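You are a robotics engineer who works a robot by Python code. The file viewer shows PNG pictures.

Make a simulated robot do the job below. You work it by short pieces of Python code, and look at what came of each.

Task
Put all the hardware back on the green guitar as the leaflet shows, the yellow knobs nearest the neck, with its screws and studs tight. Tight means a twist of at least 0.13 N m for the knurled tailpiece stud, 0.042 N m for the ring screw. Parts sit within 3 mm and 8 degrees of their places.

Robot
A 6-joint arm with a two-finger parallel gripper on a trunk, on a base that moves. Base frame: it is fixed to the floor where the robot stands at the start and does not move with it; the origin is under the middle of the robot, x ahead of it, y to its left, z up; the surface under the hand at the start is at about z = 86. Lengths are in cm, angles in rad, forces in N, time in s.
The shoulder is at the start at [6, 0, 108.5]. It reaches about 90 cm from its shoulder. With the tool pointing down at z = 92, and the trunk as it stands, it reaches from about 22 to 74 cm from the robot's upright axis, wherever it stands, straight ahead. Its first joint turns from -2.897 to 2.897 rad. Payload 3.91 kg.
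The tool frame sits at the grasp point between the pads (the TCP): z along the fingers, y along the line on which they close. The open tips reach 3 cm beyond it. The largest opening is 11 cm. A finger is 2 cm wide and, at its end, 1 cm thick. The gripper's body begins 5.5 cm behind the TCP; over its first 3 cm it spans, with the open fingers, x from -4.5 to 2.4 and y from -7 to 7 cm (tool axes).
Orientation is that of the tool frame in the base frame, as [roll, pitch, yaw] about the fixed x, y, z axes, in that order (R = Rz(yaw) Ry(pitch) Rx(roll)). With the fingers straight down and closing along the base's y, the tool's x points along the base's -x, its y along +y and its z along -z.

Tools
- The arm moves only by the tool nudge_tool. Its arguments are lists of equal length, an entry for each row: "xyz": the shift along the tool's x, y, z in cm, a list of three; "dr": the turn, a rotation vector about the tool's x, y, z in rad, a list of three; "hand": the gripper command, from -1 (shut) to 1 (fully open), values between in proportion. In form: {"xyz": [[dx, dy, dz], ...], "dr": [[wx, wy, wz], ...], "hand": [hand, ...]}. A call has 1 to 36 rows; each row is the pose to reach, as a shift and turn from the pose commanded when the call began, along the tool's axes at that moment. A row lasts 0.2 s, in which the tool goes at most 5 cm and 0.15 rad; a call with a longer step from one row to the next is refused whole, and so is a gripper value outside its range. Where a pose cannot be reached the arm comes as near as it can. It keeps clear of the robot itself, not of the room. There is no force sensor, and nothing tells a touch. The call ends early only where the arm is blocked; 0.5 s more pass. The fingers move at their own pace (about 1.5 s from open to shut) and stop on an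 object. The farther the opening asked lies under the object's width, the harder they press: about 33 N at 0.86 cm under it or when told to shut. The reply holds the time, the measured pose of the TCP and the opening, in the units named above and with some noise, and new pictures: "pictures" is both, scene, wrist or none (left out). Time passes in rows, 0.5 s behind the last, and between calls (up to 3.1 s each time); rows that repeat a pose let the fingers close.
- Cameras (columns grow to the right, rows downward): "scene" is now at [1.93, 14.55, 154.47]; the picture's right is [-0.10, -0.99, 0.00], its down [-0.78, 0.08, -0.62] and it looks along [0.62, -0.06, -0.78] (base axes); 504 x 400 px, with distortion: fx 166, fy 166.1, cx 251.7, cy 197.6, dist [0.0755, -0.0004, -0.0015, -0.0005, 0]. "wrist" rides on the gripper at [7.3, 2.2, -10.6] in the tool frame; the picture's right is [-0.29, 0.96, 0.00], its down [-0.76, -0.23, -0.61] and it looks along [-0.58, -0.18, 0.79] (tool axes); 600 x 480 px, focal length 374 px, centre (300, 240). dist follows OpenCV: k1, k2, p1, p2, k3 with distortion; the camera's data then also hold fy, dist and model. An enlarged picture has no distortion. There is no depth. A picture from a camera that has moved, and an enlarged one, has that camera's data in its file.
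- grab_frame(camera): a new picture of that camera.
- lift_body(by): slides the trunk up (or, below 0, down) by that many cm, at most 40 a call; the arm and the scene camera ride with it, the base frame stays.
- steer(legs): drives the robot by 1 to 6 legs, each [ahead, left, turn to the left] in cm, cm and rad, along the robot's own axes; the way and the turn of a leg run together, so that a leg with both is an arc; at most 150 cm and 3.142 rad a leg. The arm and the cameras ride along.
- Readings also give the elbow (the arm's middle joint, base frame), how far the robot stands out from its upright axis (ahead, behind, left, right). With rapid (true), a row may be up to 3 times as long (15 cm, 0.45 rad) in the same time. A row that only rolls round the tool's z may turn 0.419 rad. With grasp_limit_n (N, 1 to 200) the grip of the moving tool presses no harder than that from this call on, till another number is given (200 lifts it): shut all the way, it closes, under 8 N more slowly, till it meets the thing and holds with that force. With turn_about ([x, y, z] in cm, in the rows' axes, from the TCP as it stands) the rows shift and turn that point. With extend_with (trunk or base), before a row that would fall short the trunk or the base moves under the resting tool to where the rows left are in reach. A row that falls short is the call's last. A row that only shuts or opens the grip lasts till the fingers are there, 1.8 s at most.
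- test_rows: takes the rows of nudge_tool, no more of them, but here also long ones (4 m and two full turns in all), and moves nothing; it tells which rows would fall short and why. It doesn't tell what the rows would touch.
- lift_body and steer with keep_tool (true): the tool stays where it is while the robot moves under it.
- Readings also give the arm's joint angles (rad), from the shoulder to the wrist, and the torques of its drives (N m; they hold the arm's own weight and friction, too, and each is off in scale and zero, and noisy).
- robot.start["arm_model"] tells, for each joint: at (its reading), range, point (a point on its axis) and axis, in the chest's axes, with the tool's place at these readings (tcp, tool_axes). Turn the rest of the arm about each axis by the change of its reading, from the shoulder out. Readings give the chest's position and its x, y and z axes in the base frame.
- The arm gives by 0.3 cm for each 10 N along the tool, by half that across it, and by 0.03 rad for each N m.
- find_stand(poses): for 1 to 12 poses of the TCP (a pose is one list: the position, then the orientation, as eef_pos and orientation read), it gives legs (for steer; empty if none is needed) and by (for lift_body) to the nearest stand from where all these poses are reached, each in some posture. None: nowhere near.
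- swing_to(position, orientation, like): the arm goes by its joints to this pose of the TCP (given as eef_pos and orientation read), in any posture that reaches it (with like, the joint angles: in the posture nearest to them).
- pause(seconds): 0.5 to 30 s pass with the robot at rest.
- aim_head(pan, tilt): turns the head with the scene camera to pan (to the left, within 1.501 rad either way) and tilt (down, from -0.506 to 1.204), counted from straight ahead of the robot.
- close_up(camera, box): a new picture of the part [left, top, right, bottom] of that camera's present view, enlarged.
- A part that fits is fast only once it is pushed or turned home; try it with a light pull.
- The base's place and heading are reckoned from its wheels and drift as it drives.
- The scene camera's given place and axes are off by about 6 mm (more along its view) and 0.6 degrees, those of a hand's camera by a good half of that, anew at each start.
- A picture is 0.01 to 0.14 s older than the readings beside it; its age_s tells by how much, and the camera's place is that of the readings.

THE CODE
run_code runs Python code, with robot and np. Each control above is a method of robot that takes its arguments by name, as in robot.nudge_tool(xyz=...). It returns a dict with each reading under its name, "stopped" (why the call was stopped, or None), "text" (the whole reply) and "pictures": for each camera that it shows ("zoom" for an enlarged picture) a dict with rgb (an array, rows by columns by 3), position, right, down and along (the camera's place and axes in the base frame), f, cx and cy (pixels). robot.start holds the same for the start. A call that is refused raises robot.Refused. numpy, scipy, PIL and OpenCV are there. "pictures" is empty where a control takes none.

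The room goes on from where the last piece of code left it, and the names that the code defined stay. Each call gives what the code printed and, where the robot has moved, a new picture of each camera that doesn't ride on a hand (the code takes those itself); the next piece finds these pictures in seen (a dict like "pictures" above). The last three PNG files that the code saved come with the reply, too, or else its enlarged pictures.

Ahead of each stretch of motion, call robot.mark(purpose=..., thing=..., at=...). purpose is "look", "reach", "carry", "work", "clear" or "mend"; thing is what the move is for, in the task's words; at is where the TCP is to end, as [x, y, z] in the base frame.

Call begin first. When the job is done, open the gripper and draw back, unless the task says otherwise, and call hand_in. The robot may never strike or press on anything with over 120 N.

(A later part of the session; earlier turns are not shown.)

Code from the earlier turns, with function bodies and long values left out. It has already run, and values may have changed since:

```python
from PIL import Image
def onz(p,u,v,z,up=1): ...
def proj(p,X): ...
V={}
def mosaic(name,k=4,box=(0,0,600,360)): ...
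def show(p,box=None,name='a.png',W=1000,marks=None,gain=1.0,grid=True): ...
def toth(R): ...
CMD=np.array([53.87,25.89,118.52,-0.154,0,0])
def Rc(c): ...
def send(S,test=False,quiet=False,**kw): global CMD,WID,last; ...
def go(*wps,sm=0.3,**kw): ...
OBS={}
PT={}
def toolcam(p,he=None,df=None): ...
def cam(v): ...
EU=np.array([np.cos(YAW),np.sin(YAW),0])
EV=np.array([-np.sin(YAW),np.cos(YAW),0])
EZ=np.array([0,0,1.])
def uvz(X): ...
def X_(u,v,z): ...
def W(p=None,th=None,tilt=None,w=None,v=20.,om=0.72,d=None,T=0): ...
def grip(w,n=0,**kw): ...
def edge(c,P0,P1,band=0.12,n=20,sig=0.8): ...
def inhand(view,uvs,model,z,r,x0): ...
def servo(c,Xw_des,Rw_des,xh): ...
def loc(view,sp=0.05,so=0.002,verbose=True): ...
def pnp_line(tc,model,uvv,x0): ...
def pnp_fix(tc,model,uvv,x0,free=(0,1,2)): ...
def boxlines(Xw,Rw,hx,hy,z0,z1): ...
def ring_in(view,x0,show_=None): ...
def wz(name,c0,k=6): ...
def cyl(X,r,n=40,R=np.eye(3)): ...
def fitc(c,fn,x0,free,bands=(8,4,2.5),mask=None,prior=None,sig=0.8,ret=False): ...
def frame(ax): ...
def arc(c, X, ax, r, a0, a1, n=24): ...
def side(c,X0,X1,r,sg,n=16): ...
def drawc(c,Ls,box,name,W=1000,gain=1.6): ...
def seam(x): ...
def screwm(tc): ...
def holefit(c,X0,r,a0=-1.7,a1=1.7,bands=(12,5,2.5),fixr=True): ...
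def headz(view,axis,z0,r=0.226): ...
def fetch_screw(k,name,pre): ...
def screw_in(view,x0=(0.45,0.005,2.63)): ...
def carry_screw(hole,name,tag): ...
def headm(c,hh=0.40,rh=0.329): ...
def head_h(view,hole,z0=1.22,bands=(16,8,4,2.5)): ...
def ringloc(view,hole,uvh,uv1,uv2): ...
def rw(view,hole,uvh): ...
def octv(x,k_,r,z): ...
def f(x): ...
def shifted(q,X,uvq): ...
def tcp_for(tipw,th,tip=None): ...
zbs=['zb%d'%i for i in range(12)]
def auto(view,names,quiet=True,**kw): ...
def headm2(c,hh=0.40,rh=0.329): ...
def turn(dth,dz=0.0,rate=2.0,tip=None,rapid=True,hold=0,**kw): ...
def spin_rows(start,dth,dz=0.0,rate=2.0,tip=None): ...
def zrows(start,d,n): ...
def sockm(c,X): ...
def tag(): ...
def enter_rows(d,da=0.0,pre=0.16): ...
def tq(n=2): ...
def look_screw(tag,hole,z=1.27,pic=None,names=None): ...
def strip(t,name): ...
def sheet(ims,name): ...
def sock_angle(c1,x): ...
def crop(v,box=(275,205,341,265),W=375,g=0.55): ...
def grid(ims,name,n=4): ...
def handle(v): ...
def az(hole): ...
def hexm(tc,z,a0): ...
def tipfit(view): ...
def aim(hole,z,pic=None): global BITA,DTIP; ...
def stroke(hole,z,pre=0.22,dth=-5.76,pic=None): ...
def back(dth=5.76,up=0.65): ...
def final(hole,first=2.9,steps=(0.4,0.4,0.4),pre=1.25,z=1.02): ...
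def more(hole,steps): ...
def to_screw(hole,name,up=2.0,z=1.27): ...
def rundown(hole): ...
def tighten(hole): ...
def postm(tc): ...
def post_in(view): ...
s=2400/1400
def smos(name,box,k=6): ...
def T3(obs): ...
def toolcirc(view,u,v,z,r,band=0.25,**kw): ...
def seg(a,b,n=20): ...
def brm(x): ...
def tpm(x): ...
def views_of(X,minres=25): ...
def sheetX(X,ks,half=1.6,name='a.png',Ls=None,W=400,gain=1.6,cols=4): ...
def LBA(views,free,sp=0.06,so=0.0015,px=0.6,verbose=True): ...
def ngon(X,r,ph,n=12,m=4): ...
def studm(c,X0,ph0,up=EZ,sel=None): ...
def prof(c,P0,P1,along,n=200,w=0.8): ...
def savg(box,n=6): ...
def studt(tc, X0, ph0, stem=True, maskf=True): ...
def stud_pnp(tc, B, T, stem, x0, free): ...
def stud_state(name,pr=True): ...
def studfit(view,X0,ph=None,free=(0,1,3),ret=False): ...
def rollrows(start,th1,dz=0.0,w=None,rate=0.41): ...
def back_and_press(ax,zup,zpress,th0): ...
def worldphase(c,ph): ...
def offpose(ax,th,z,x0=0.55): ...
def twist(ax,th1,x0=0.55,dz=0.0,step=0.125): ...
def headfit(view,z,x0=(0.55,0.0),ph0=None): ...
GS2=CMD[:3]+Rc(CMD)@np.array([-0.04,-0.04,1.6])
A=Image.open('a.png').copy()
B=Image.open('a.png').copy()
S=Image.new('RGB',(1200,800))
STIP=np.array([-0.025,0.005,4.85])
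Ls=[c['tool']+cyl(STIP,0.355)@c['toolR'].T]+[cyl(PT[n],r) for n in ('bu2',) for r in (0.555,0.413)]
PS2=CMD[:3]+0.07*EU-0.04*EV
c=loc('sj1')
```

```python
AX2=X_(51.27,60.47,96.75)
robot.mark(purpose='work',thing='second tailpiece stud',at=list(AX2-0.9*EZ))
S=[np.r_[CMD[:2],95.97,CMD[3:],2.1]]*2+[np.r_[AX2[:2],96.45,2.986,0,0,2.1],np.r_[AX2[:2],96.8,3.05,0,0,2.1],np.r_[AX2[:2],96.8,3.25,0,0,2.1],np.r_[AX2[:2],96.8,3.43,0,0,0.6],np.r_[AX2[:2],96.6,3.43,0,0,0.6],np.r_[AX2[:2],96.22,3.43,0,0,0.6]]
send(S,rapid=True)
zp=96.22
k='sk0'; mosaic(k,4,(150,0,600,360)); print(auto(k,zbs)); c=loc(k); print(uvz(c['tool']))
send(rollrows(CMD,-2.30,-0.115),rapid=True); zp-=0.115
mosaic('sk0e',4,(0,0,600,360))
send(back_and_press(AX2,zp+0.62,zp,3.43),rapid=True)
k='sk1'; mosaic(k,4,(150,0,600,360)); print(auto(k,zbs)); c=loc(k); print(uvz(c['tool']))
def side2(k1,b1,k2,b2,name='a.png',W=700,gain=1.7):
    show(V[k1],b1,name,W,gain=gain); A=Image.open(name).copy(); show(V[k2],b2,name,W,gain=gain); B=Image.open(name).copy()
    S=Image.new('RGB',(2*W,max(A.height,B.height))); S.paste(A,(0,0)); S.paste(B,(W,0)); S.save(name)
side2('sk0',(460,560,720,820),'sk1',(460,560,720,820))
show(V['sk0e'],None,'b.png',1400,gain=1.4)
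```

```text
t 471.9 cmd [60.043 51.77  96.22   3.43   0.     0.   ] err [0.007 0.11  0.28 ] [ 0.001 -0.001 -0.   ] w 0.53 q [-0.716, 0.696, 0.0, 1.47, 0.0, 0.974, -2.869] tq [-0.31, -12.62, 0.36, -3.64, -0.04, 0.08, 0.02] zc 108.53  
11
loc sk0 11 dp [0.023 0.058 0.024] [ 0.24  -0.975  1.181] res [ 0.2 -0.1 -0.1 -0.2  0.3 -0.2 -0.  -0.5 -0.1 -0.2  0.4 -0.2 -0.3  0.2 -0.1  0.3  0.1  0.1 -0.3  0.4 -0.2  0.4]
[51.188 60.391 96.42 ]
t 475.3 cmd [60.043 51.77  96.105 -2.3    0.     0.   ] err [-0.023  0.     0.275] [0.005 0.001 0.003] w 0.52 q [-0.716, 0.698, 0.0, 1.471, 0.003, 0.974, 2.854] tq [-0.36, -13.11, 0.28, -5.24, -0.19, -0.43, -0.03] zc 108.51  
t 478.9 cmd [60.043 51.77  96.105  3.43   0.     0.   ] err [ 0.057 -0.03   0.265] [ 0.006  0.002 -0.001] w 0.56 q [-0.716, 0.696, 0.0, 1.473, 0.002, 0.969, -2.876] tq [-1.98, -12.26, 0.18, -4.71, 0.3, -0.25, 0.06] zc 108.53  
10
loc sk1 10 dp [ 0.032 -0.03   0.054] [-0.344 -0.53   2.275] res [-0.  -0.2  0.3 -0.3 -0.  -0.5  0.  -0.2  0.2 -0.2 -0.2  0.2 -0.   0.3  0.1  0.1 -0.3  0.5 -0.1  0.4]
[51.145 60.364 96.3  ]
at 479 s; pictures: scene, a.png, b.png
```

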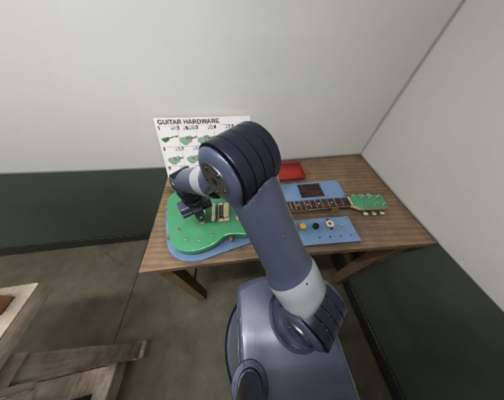

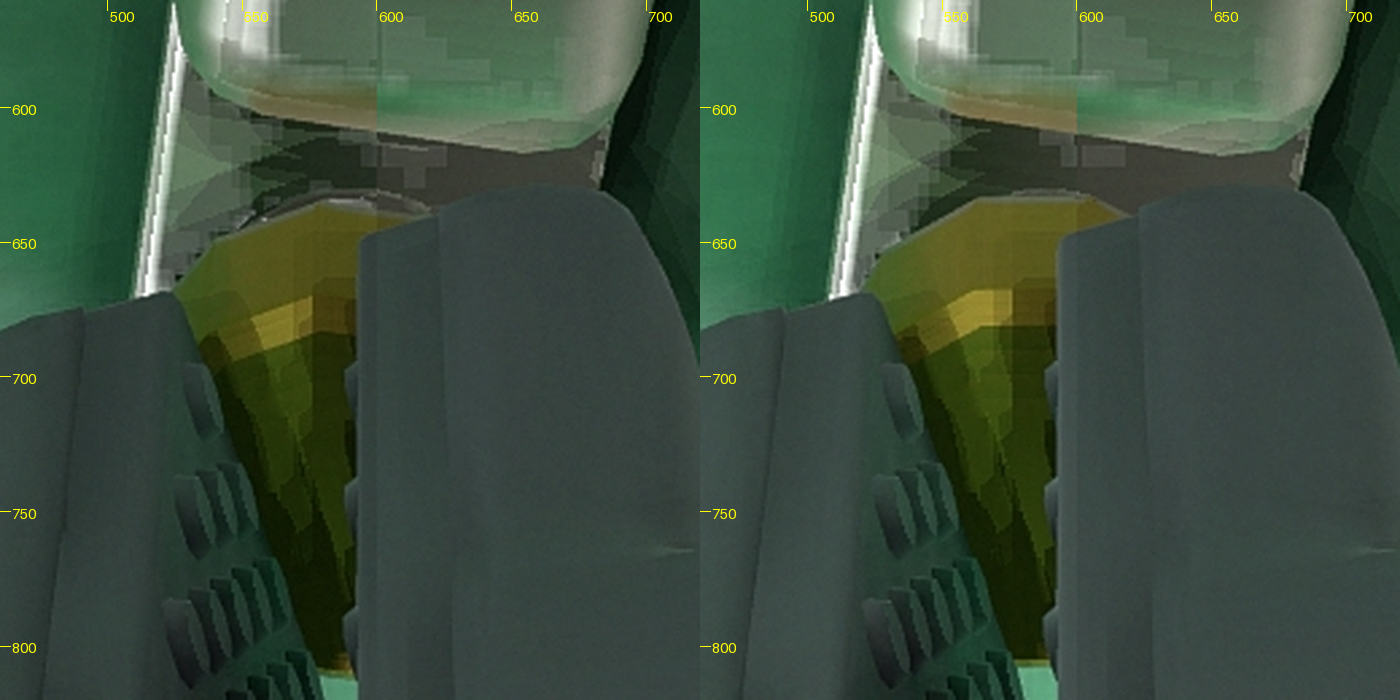

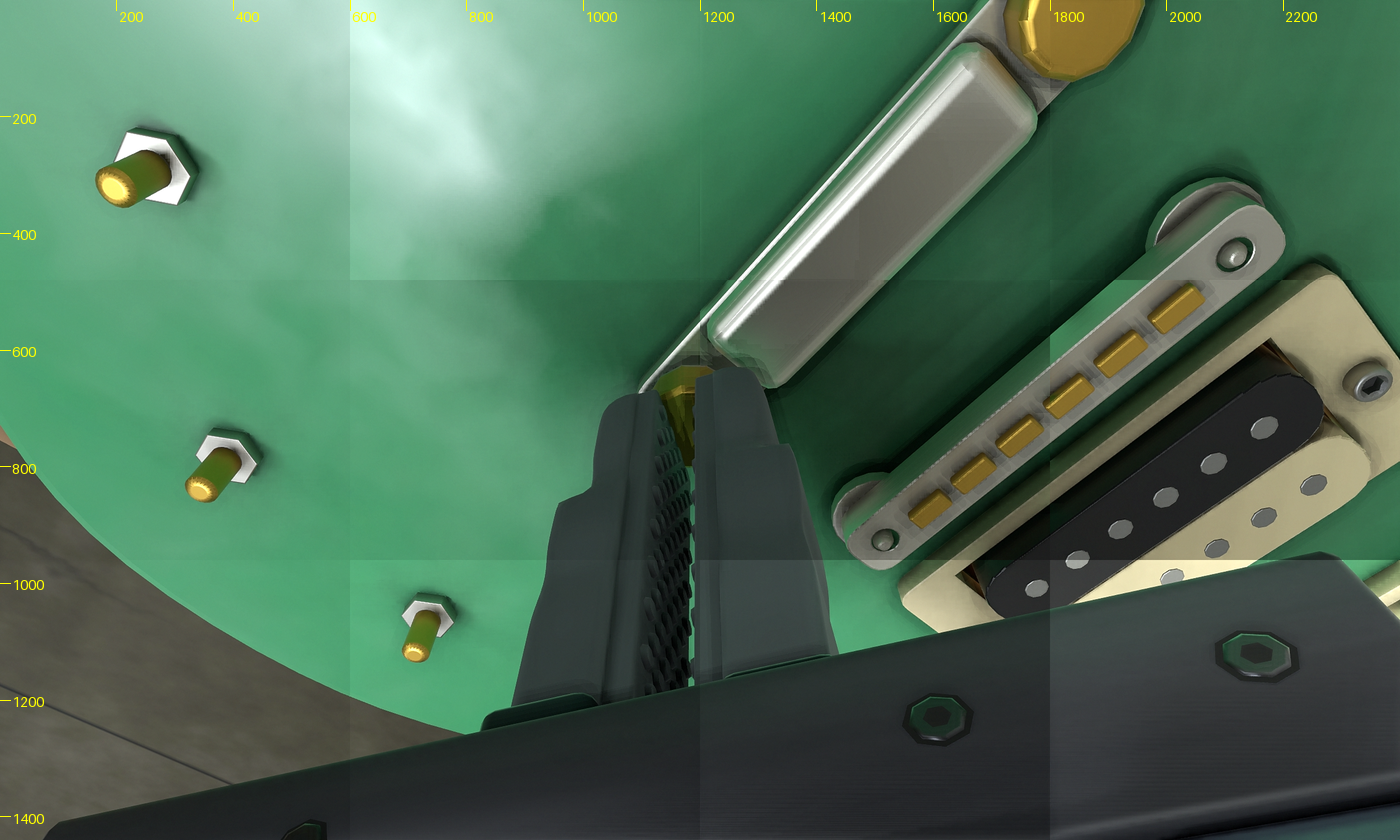

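```python
for i in range(3):
    S=rollrows(CMD,-2.30,-0.115); zp-=0.115
    send(S,rapid=True)
    send(back_and_press(AX2,zp+0.62,zp,3.43),rapid=True)
k='sk4'; mosaic(k,4,(150,0,600,360)); print(auto(k,zbs)); c=loc(k); print(uvz(c['tool']))
send(rollrows(CMD,0.35,-0.06),rapid=True)
k='sk5'; mosaic(k,4,(0,0,600,360)); print(auto(k,zbs))
try: c=loc(k); print(uvz(c['tool']))
except Exception as e: print(e)
side2('sk4',(460,560,720,820),'sk5',(1060,560,1320,820))
show(V['sk5'],None,'b.png',1400,gain=1.4)
```

```text
t 482.3 cmd [60.043 51.77  95.99  -2.3    0.     0.   ] err [-0.003  0.13   0.29 ] [0.004 0.001 0.003] w 0.52 q [-0.716, 0.7, 0.0, 1.471, 0.003, 0.97, 2.857] tq [0.02, -12.81, 0.22, -4.84, -0.42, -0.05, 0.0] zc 108.52  
t 485.9 cmd [60.043 51.77  95.99   3.43   0.     0.   ] err [-0.033  0.1    0.29 ] [ 0.003 -0.001  0.002] w 0.56 q [-0.716, 0.7, 0.0, 1.473, 0.0, 0.97, -2.869] tq [0.64, -12.36, 0.3, -5.44, -0.22, -0.39, -0.01] zc 108.53  
t 489.3 cmd [60.043 51.77  95.875 -2.3    0.     0.   ] err [-0.103 -0.02   0.255] [0.002 0.    0.003] w 0.53 q [-0.716, 0.702, 0.0, 1.473, 0.002, 0.969, 2.857] tq [-0.6, -13.23, 0.28, -5.44, -0.12, -0.43, 0.01] zc 108.51  
t 492.8 cmd [60.043 51.77  95.875  3.43   0.     0.   ] err [-0.053 -0.04   0.245] [ 0.006 -0.001  0.001] w 0.55 q [-0.716, 0.702, 0.0, 1.473, 0.002, 0.967, -2.875] tq [-1.69, -11.87, 0.29, -3.8, 0.14, -0.04, 0.05] zc 108.53  
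t 496.2 cmd [60.043 51.77  95.76  -2.3    0.     0.   ] err [0.047 0.04  0.23 ] [ 0.005 -0.003  0.002] w 0.54 q [-0.717, 0.705, 0.0, 1.471, 0.0, 0.967, 2.857] tq [0.06, -11.9, 0.47, -4.31, -0.37, -0.13, -0.01] zc 108.52  
t 499.8 cmd [60.043 51.77  95.76   3.43   0.     0.   ] err [-0.003  0.03   0.23 ] [0.004 0.001 0.   ] w 0.55 q [-0.716, 0.705, 0.0, 1.473, 0.0, 0.965, -2.871] tq [0.53, -11.72, 0.35, -3.37, -0.16, -0.2, -0.04] zc 108.54  
10
loc sk4 10 dp [-0.005  0.02  -0.031] [ 1.515 -1.107  0.516] res [-0.3 -0.2  0.3 -0.3 -0.  -0.6 -0.1 -0.4  0.4 -0.  -0.1  0.3  0.   0.3  0.1  0.1 -0.3  0.4 -0.2  0.3]
[51.103 60.405 95.97 ]
t 502.0 cmd [60.043 51.77  95.7    0.35   0.     0.   ] err [-0.233  0.01   0.45 ] [0.005 0.    0.004] w 0.54 q [-0.717, 0.705, 0.0, 1.473, 0.002, 0.967, 0.208] tq [1.37, -11.39, 0.25, -5.11, -0.52, -0.53, 0.04] zc 108.44  
12
loc sk5 12 dp [-0.022 -0.035 -0.047] [0.091 0.696 1.024] res [ 0.   0.1 -0.1  0.1  0.2  0.2 -0.   0.3  0.1  0.1  0.2  0.1 -0.  -0.2  0.2 -0.3 -0.  -0.1 -0.2 -0.1 -0.1 -0.2 -0.3 -0.1]
[51.054 60.42  95.942]
at 502 s; pictures: scene, a.png, b.png
```

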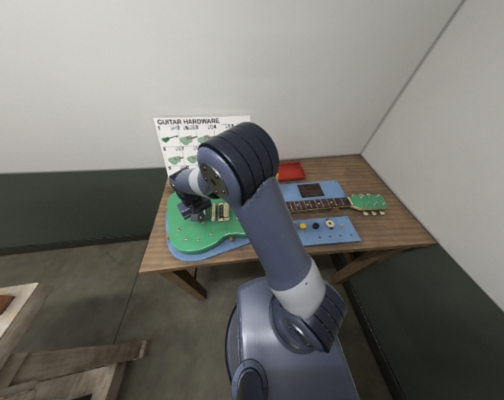

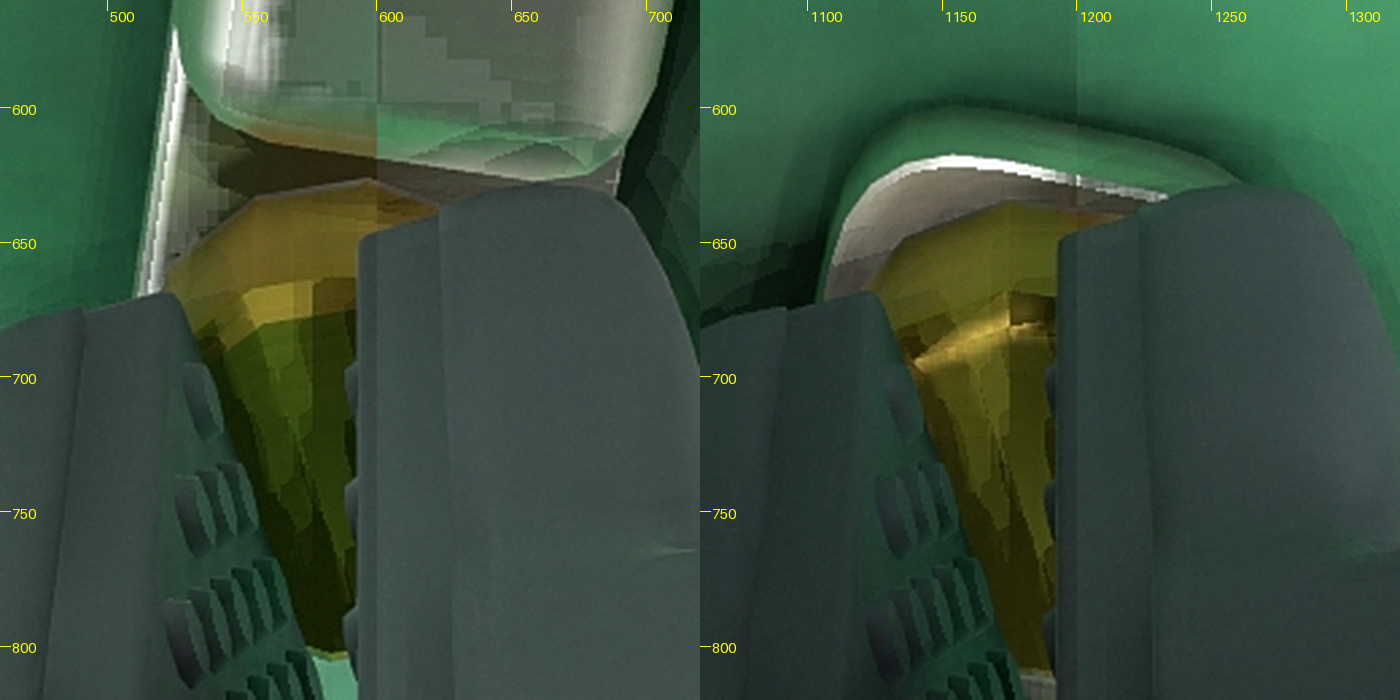

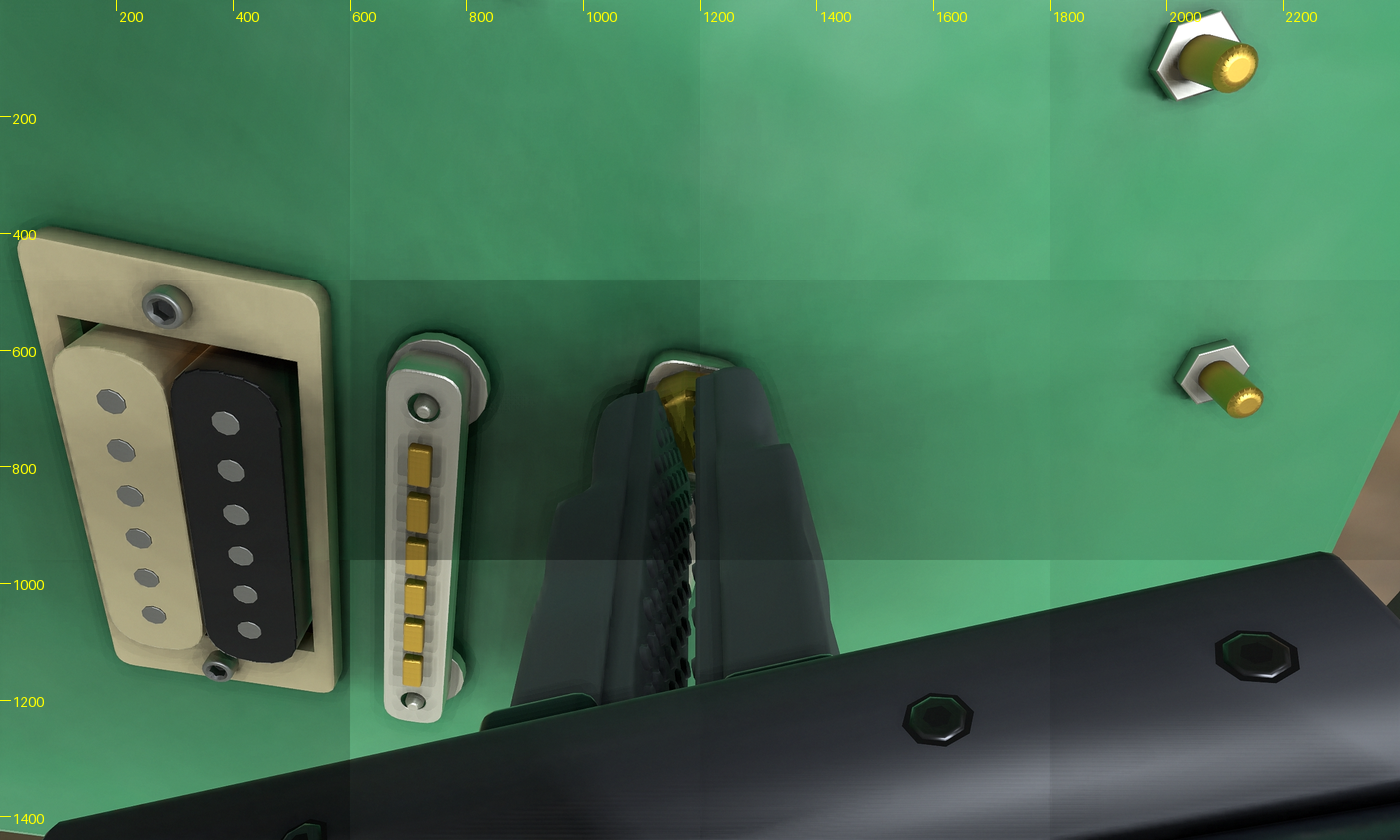

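```python
x0=-0.55
g=offpose(AX2,0.28,95.38,x0)
S=[np.r_[AX2[:2],96.35,CMD[3:6],0.6],np.r_[offpose(AX2,0.30,96.4,x0/2),2.2],np.r_[offpose(AX2,0.28,96.35,x0),2.2],np.r_[offpose(AX2,0.28,96.25,x0),2.2],np.r_[offpose(AX2,0.28,95.8,x0),2.2],np.r_[g,2.2]]
send(S,rapid=True)
wz('u0',(300,198),k=5)
grip(0.0,1,grasp_limit_n=200)
for i,th in enumerate((0.04,-0.20,-0.44,-0.66)):
    twist(AX2,th,x0); wz('u%d'%(i+1),(300,198),k=5)
S=Image.new('RGB',(1500,1000))
for i in range(5):
    show(V['u%d'%i],(120,50,480,410),'a.png',500,gain=1.5); S.paste(Image.open('a.png'),(500*(i%3),500*(i//3)))
S.save('a.png')
```

```text
t 503.6 cmd [59.514 51.618 95.38   0.28   0.     0.   ] err [ 0.066  0.012 -0.05 ] [ 0.003  0.003 -0.001] w 2.24 q [-0.717, 0.702, 0.0, 1.503, 0.002, 0.934, 0.279] tq [-1.04, -15.62, 0.41, -5.64, 0.07, 0.02, 0.07] zc 108.34  
t 504.3 cmd [59.514 51.618 95.38   0.28   0.     0.   ] err [ 0.026 -0.038 -0.12 ] [0.003 0.002 0.001] w 1.56 q [-0.719, 0.703, 0.0, 1.503, 0.002, 0.934, 0.279] tq [-0.04, -15.5, 0.24, -6.33, -0.18, -0.17, 0.1] zc 108.34  
t 505.1 cmd [59.493 51.748 95.38   0.04   0.     0.   ] err [-0.003  0.032 -0.14 ] [0.003 0.002 0.004] w 1.56 q [-0.721, 0.707, 0.0, 1.496, 0.005, 0.941, 0.52] tq [1.14, -16.41, 0.24, -6.19, -0.19, -0.01, 0.18] zc 108.34  
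t 505.8 cmd [59.503 51.879 95.38  -0.2    0.     0.   ] err [-0.053  0.131 -0.06 ] [ 0.002 -0.001 -0.002] w 1.56 q [-0.724, 0.705, 0.0, 1.497, -0.002, 0.937, 0.768] tq [0.91, -15.35, 0.4, -6.44, -0.22, 0.17, 0.23] zc 108.34  
t 506.5 cmd [59.545 52.004 95.38  -0.44   0.     0.   ] err [-0.175  0.016 -0.02 ] [ 0.001  0.    -0.   ] w 1.52 q [-0.726, 0.709, 0.0, 1.492, 0.002, 0.941, 1.007] tq [0.45, -15.59, 0.26, -5.92, -0.12, 0.09, 0.18] zc 108.34  
t 507.2 cmd [59.608 52.107 95.38  -0.66   0.     0.   ] err [ 0.042 -0.067 -0.13 ] [0.004 0.001 0.002] w 1.55 q [-0.726, 0.71, 0.0, 1.489, 0.002, 0.941, 1.227] tq [0.0, -15.92, 0.35, -5.32, 0.11, 0.33, 0.16] zc 108.34
at 507 s; pictures: scene, a.png
```

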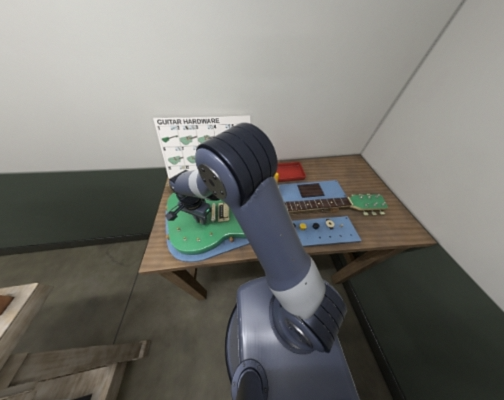

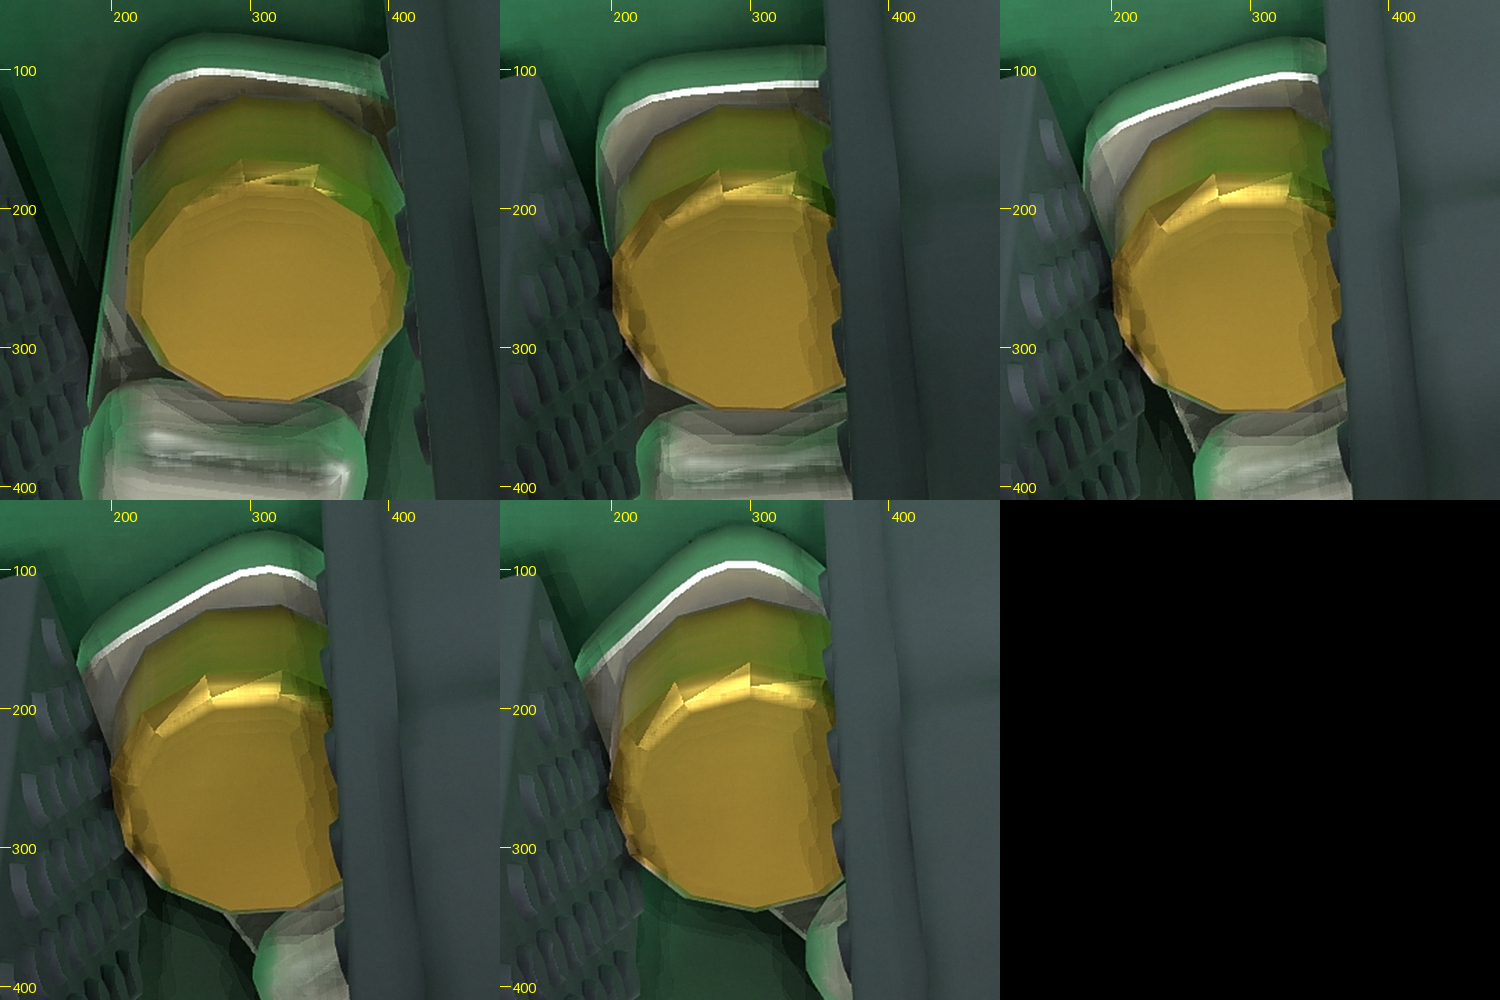

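```python
robot.mark(purpose='clear',thing='second tailpiece stud',at=list(np.r_[CMD[:2],98.0]))
send([np.r_[offpose(AX2,-0.62,95.38,x0),2.3]]*2)
go(W(p=np.r_[CMD[:2],98.0],v=10))
mosaic('sk6',4,(0,0,600,360)); print(auto('sk6',zbs)); c=loc('sk6')
show(V['sk6'],None,'b.png',1400,gain=1.4)
print(auto('sk0e',zbs)); loc('sk0e')
# shaft tops
ini={'sk0e':{'p1':(115,188),'p2':(201,491),'p3':(415,654)},'sj0':{'p2':(336,611),'p4':(950,598)},'sk5':{'p2':(1237,68),'p1':(1245,404)},'st2':{'p1':(12,573),'p2':(115,751)}}
for k in ini:
    for n,(u,v) in ini[k].items(): print(k,n,uvz(onz(cam(k),u*s,v*s,93.3)))
```

```text
t 507.6 cmd [59.595 52.09  95.38  -0.62   0.     0.   ] err [-0.105 -0.05  -0.07 ] [-0.002 -0.002  0.002] w 2.25 q [-0.726, 0.71, 0.0, 1.489, 0.002, 0.942, 1.194] tq [-0.82, -15.53, 0.24, -6.09, 0.05, 0.09, 0.0] zc 108.35  
t 508.7 cmd [59.595 52.09  98.    -0.62   0.     0.   ] err [ 0.055 -0.05   0.02 ] [-0.002 -0.002  0.002] w 2.25 q [-0.726, 0.665, 0.0, 1.47, 0.002, 1.007, 1.192] tq [-1.19, -15.68, 0.28, -6.07, 0.05, 0.09, 0.06] zc 108.34  
0
Traceback (most recent call last):
  File "code192", line 5, in <module>
    mosaic('sk6',4,(0,0,600,360)); print(auto('sk6',zbs)); c=loc('sk6')
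                                                             ~~~^^^^^^^
  File "code34", line 13, in loc
    r=least_squares(f,np.zeros(6),loss='soft_l1',f_scale=2); DP[view]=r.x
  File "code34", line 12, in <lambda>
    f=lambda x:np.r_[((projN(truecam(p,dp=x),X)-U)*1497.5/p['f']/0.7).ravel(),x[:3]/sp,x[3:]/so]
                       ~~~~~^^^^^^^^^^^^^^^^^^^
  File "code15", line 2, in projN
    v=np.asarray(X,float)-np.array(p['position']); z=v@np.array(p['along'])
      ~~~~~~~~~~~~~~~~~~~^~~~~~~~~~~~~~~~~~~~~~~~
ValueError: operands could not be broadcast together with shapes (0,) (3,)
at 509 s; pictures: scene, 1497_zoom.png, 1498_zoom.png, 1499_zoom.png
```

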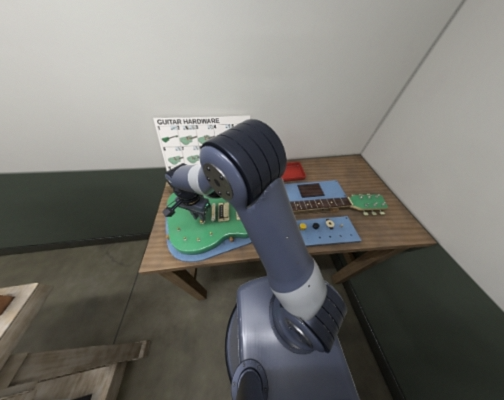

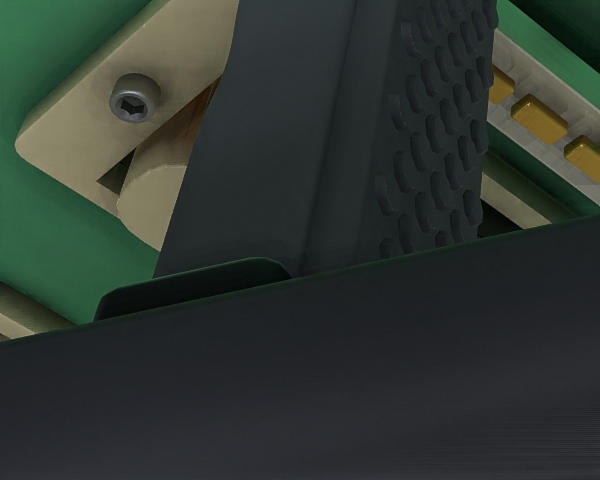

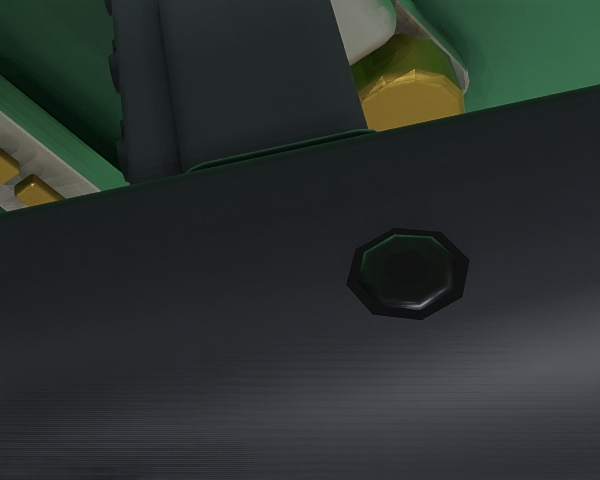

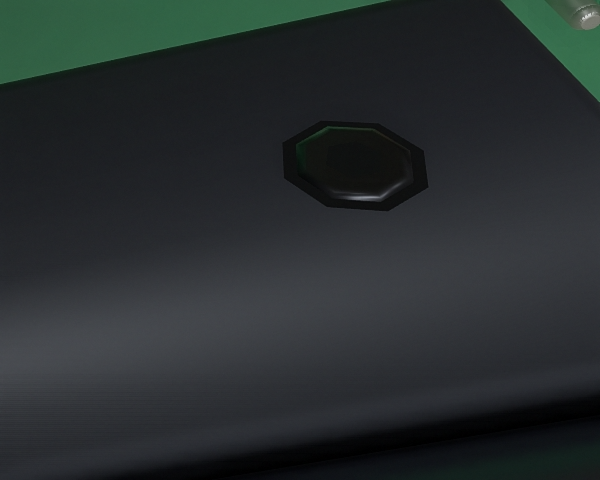

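```python
show(V['sk6'],None,'b.png',1200,gain=1.4)
print(auto('sk0e',zbs)); loc('sk0e')
ini={'sk0e':{'p1':(115,188),'p2':(201,491),'p3':(415,654)},'sj0':{'p2':(336,611),'p4':(950,598)},'sj1':{},'sk5':{'p2':(1237,68),'p1':(1245,404)},'st2':{'p1':(12,573),'p2':(115,751)}}
for k in ini:
    for n,(u,v) in ini[k].items(): print(k,n,uvz(onz(cam(k),u*s,v*s,93.3)))
for n in ('p1','p2'):
    X,res=T3([(k,np.array(ini[k][n])*s) for k in ini if n in ini[k] and k!='st2']); print(n,uvz(X),res); PT[n]=X
PT['p3']=onz(cam('sk0e'),415*s,654*s,X[2]); PT['p4']=onz(cam('sj0'),950*s,598*s,X[2])
for n in ('p1','p2','p3','p4'): print(n,uvz(PT[n]),views_of(PT[n]))
```

```text
9
loc sk0e 9 dp [-0.046  0.043  0.03 ] [-0.209  0.997  0.602] res [-0.2 -0.2 -0.  -0.2  0.5  0.4  0.2 -0.2 -0.3 -0.  -0.   0.1  0.1 -0.1 -0.3  0.1 -0.2  0.2]
sk0e p1 [48.605 69.456 93.3  ]
sk0e p2 [44.223 66.418 93.3  ]
sk0e p3 [43.15  61.355 93.3  ]
sj0 p2 [48.671 69.315 93.3  ]
sj0 p4 [45.13  56.452 93.3  ]
sk5 p2 [43.895 66.302 93.3  ]
sk5 p1 [48.304 69.314 93.3  ]
st2 p1 [49.029 69.317 93.3  ]
st2 p2 [44.645 66.348 93.3  ]
p1 [48.412 69.557 92.987] [array([-0.4, -0. ]), array([-0.4, -0. ])]
p2 [45.719 67.531 93.187] [array([ -45.4, -161.9]), array([232.2, 122.5]), array([ -1.8, 266.4])]
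p1 [48.412 69.557 92.987] []
p2 [45.719 67.531 93.187] []
p3 [43.036 61.323 93.187] [('P', 58, 65), ('T', 78, 55)]
p4 [45.027 56.438 93.187] [('E', 101, 41), ('J', 94, 39), ('P', 66, 60), ('T', 90, 47), ('Y', 70, 58), ('L26_', 62, 35), ('L27_', 69, 32), ('L28_', 62, 36), ('L29_', 69, 32), ('L30_', 62, 36), ('L31_', 69, 32), ('L32_', 63, 35), ('L33_', 70, 32), ('L34_', 63, 35)]
at 509 s; pictures: b.png
```

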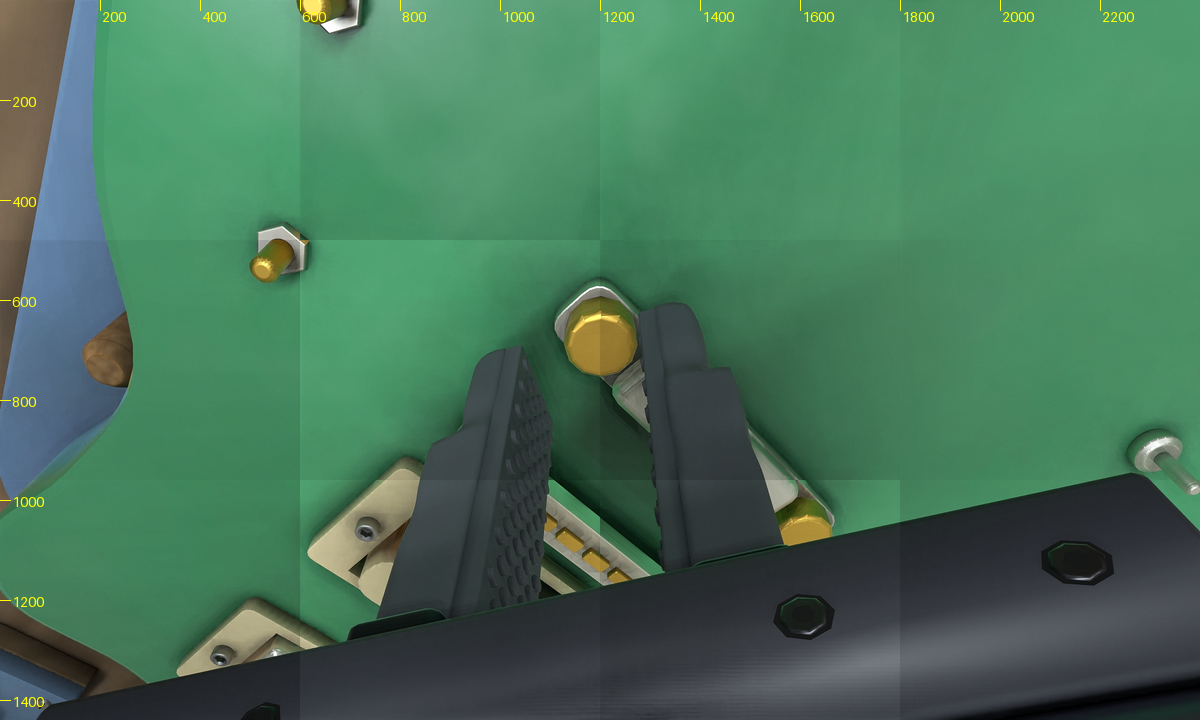

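```python
def views_of(X,minres=25):
    out=[]
    for k,p in V.items():
        try:
            if p['f']<1200 or (p.get('cmd') is None and k not in 'ABCDEFGHIJ'): continue
            c=cam(k); H_,W_=np.asarray(c['rgb']).shape[:2]
            u=proj(c,X); dd=(X-c['position'])@c['along']
            if dd>3 and 30<u[0]<W_-30 and 30<u[1]<H_-30 and c['f']/dd>minres:
                # hidden by the gripper body?
                tc=toolcam(p); Y=c['toolR'].T@(X-c['tool']); d=Y-tc['position']; xz=tc['position']+d*(-5.5-tc['position'][2])/d[2]
                if xz[0]<2.5 and abs(xz[1])<7: continue
                d=X-c['position']; out.append((k,round(c['f']/dd),round(np.degrees(np.arctan2(np.hypot(d[0],d[1]),-d[2])))))
        except Exception as e: pass
    return out
ini['sj0']={'p1':(336,611),'p4':(950,598)}
for n,k in (('p2','sk0e'),('p3','sk0e'),('p4','sj0')): PT[n]=onz(cam(k),*(np.array(ini[k][n])*s),92.99)
PT['sw']=T3([('st8',np.array((1235,290))*s),('sh0',np.array((117,285))*s)])[0]
for n in ('p1','p2','p3','p4','sw'): print(n,uvz(PT[n]),views_of(PT[n]))
sheetX(PT['p1']-0.6*EZ,['sk0e','sj0','sj1','sk5'],half=1.3,name='a.png',Ls=[cyl(PT['p1'],0.16)],gain=1.3)
sheetX(PT['p4']-0.6*EZ,['sj0','sj1','E','J','T','sk6','sk0','sk1'],half=1.3,name='b.png',Ls=[cyl(PT['p4'],0.16)],gain=1.3)
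sheetX(PT['sw']-1.0*EZ,['st8','sh0','pc1','sk6'],half=1.7,name='c.png',Ls=[cyl(PT['sw'],0.12)],gain=1.3)
```

```text
p1 [48.412 69.557 92.987] [('sj0', 77, 45), ('sj1', 81, 48), ('sk0e', 114, 34), ('sk5', 100, 41)]
p2 [43.935 66.446 92.99 ] [('st2', 72, 57), ('sk0', 77, 48), ('sk0e', 91, 43), ('sk1', 77, 48), ('sk4', 79, 49), ('sk5', 125, 29)]
p3 [42.837 61.267 92.99 ] [('sk0e', 79, 46)]
p4 [44.849 56.415 92.99 ] [('E', 99, 41), ('J', 93, 39), ('T', 89, 47), ('L26_', 61, 35), ('L27_', 69, 32), ('L28_', 62, 36), ('L29_', 68, 32), ('L30_', 61, 36), ('L31_', 68, 33), ('L32_', 62, 35), ('L33_', 69, 32), ('L34_', 62, 35), ('sj0', 78, 42), ('sk6', 93, 31)]
sw [64.18  68.796 93.481] [('sh0', 104, 37), ('st8', 98, 36)]
at 509 s; pictures: a.png, b.png, c.png
```

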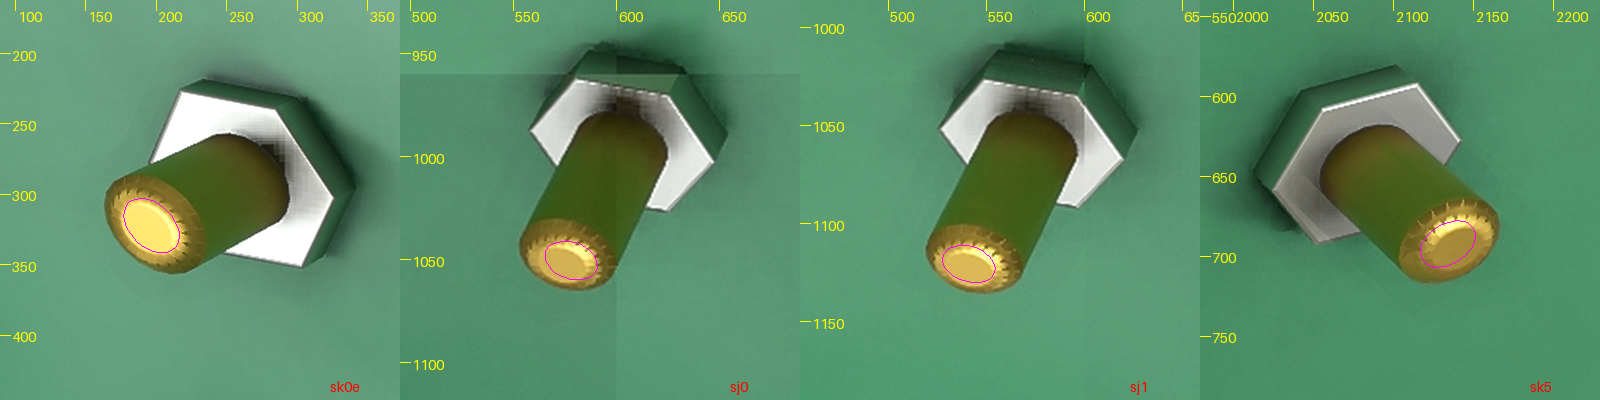

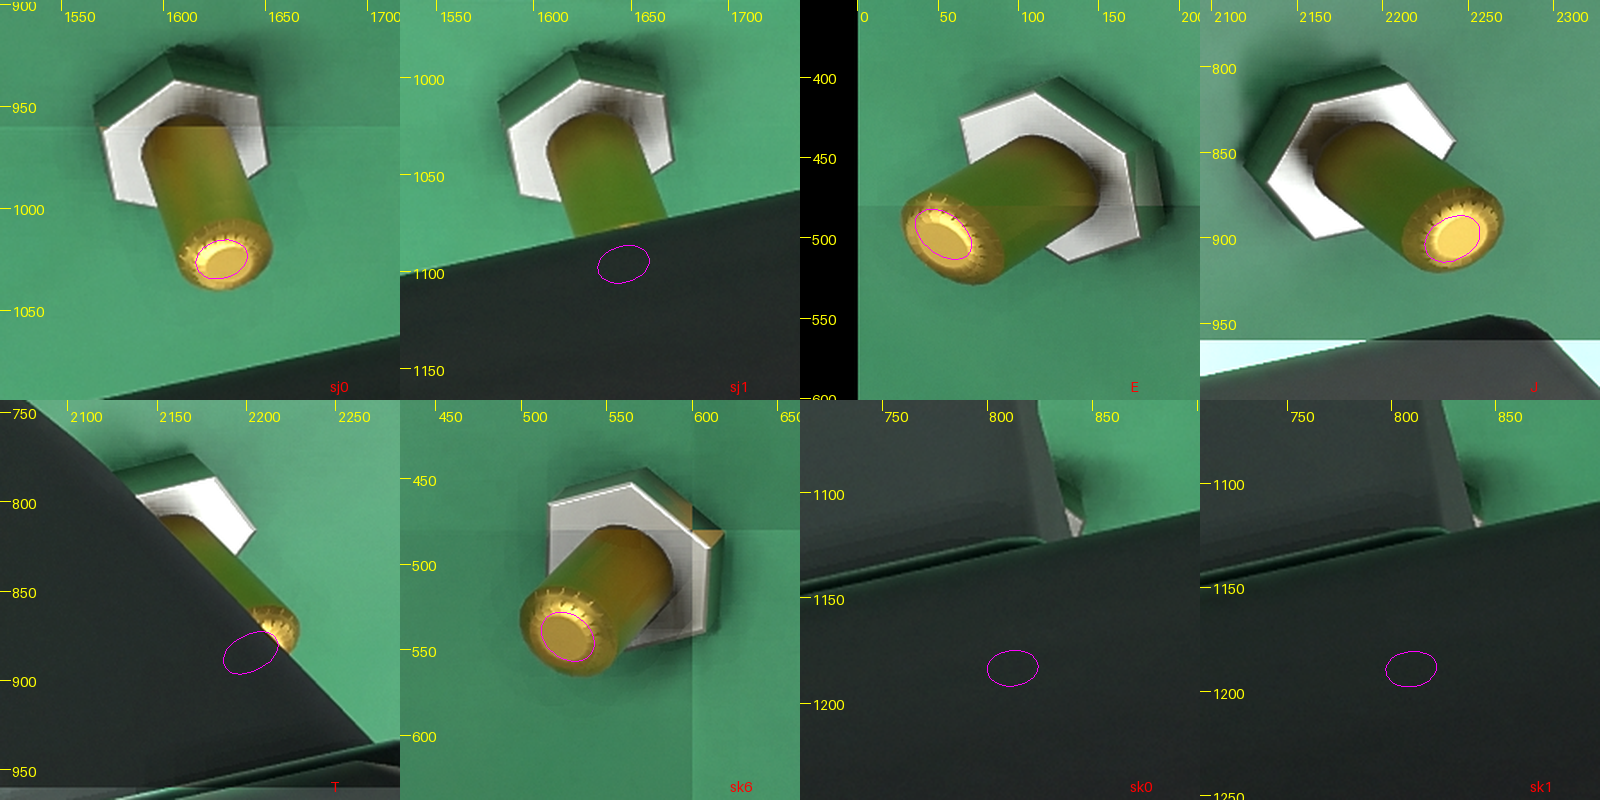

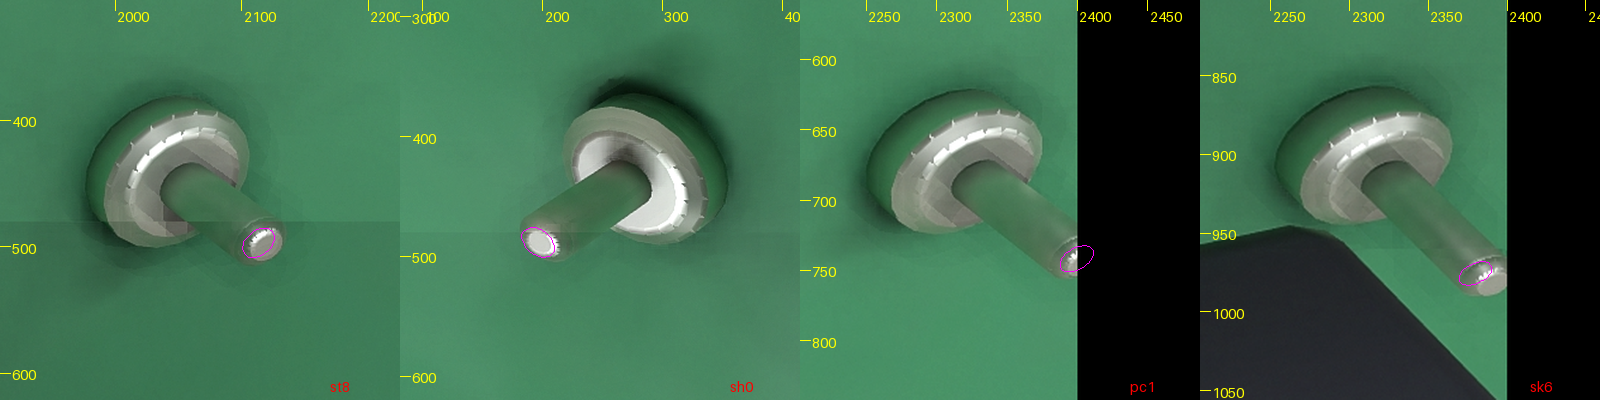

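```python
def shaftm(c,rt=0.135):
    # x: top(3), r, L (top to nut), chamfer height
    def fn(x):
        X=np.array(x[:3]); B=X-x[4]*EZ; S_=X-x[5]*EZ
        return [side(c,B+0.1*EZ,S_-0.1*EZ,x[3],1,12),side(c,B+0.1*EZ,S_-0.1*EZ,x[3],-1,12),arc(c,B,EZ,x[3],-1.2,1.2,16),arc(c,S_,EZ,x[3],np.pi-1.3,np.pi+1.3,16)]
    return fn
vs={'p1':['sk0e','sj0','sj1','sk5'],'p2':['sk0e','sk5','st2','sk0','sk1','sk4'],'p3':['sk0e'],'p4':['sj0','E','J','sk6']}
for n in vs:
    for k in vs[n]:
        c=cam(k)
        x,e=fitc(c,shaftm(c),[*PT[n],0.295,1.2,0.14],[0,1],bands=(12,6,3))
        x,e=fitc(c,shaftm(c),x,[0,1,3,4],bands=(4,2.5))
        print(n,k,uvz(x[:3]),x[3:],round(e,2))
        if e<0.5: OBS[(k,n)]=proj(c,x[:3])
```

```text
p1 sk0e [48.347 69.584 92.987] [0.295 1.246 0.14 ] 0.22
p1 sj0 [48.393 69.634 92.987] [0.296 1.203 0.14 ] 0.23
p1 sj1 [48.359 69.596 92.987] [0.294 1.214 0.14 ] 0.19
p1 sk5 [48.443 69.663 92.987] [0.297 1.237 0.14 ] 0.17
p2 sk0e [43.838 66.462 92.99 ] [0.295 1.239 0.14 ] 0.15
p2 sk5 [43.915 66.534 92.99 ] [0.298 1.229 0.14 ] 0.24
p2 st2 [43.918 66.383 92.99 ] [0.293 1.242 0.14 ] 0.24
p2 sk0 [43.816 66.494 92.99 ] [0.295 1.242 0.14 ] 0.18
p2 sk1 [43.835 66.49  92.99 ] [0.294 1.242 0.14 ] 0.19
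p2 sk4 [43.815 66.499 92.99 ] [0.296 1.236 0.14 ] 0.16
p3 sk0e [42.739 61.236 92.99 ] [0.295 1.24  0.14 ] 0.25
p4 sj0 [44.758 56.371 92.99 ] [0.293 1.238 0.14 ] 0.19
p4 E [44.765 56.354 92.99 ] [0.294 1.241 0.14 ] 0.18
p4 J [44.811 56.395 92.99 ] [0.295 1.156 0.14 ] 0.3
p4 sk6 [44.835 56.368 92.99 ] [0.299 1.221 0.14 ] 0.16
at 509 s; pictures: none, as the robot has not moved
```

```python
OBS.pop(('J','p4'),None)
for k in ('sk0e','sj0','sj1','sk5','sk0','sk1','sk4'):
    c=cam(k)
    for n in ('bu2',): OBS.pop((k,n),None)
LBA(['sk0e','sj0','sj1','sk5','sk0','sk1','sk4','st2','sk6'],['p1','p2','p4'])
zt=np.mean([PT[n][2] for n in ('p1','p2','p4')]); print(zt)
for n in ('p1','p2','p3','p4'):
    P=[onz(cam(k),*OBS[(k,n)],zt) for k in vs[n] if (k,n) in OBS]; PT[n]=np.mean(P,0); print(n,uvz(PT[n]),np.std(P,0))
for n in ('y1','y2','k2'): print(n,uvz(PT[n]),views_of(PT[n],60))
PT['k1']=X_(46.3,21.3,89.37); print(views_of(PT['k1'],60))
```

```text
p1 [48.42  69.551 93.059] sd [0.011 0.013 0.02 ]
p2 [43.934 66.455 93.055] sd [0.013 0.009 0.018]
p4 [44.817 56.362 93.05 ] sd [0.057 0.004 0.066]
rms 0.4 [(('sk0e', 'p3'), array([ 0.9, -3.1]))] {'sk0e': array([-0.047,  0.04 ,  0.01 ]), 'sj0': array([-0.161, -0.068, -0.048]), 'sj1': array([-0.027,  0.077, -0.004]), 'sk5': array([-0.007, -0.048, -0.085]), 'sk0': array([ 0.024,  0.058, -0.001]), 'sk1': array([ 0.032, -0.032,  0.038]), 'sk4': array([-0.006,  0.019, -0.058]), 'st2': array([-0.009,  0.068,  0.037]), 'sk6': array([-0.023, -0.026,  0.018])}
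93.05495649973348
p1 [48.419 69.554 93.055] [0.002 0.001 0.   ]
p2 [43.933 66.456 93.055] [0.004 0.002 0.   ]
p3 [42.848 61.267 93.055] [0. 0. 0.]
p4 [44.82  56.363 93.055] [0.002 0.002 0.   ]
y1 [46.256 26.059 89.352] [('b', 73, 40)]
y2 [45.867 16.901 89.373] [('b', 68, 48), ('po1', 78, 39), ('pg2', 88, 45), ('pg3', 82, 42)]
k2 [45.742 11.094 89.414] [('b', 65, 55), ('o', 81, 47), ('po1', 75, 38), ('pg2', 84, 40), ('pg3', 78, 37)]
[('b', 70, 44)]
at 509 s; pictures: none, as the robot has not moved
```

```python
show(V['b'],None,'a.png',1400,gain=1.4)
sheetX(PT['y2']-0.7*EZ,['pg2','pg3'],half=2.0,name='b.png',W=650,gain=1.3,Ls=[cyl(PT['y2'],1.2)])
sheetX(PT['k2']-0.7*EZ,['pg2','pg3'],half=2.0,name='c.png',W=650,gain=2.8,Ls=[cyl(PT['k2'],1.2)])
```

```text
at 509 s; pictures: a.png, b.png, c.png
```

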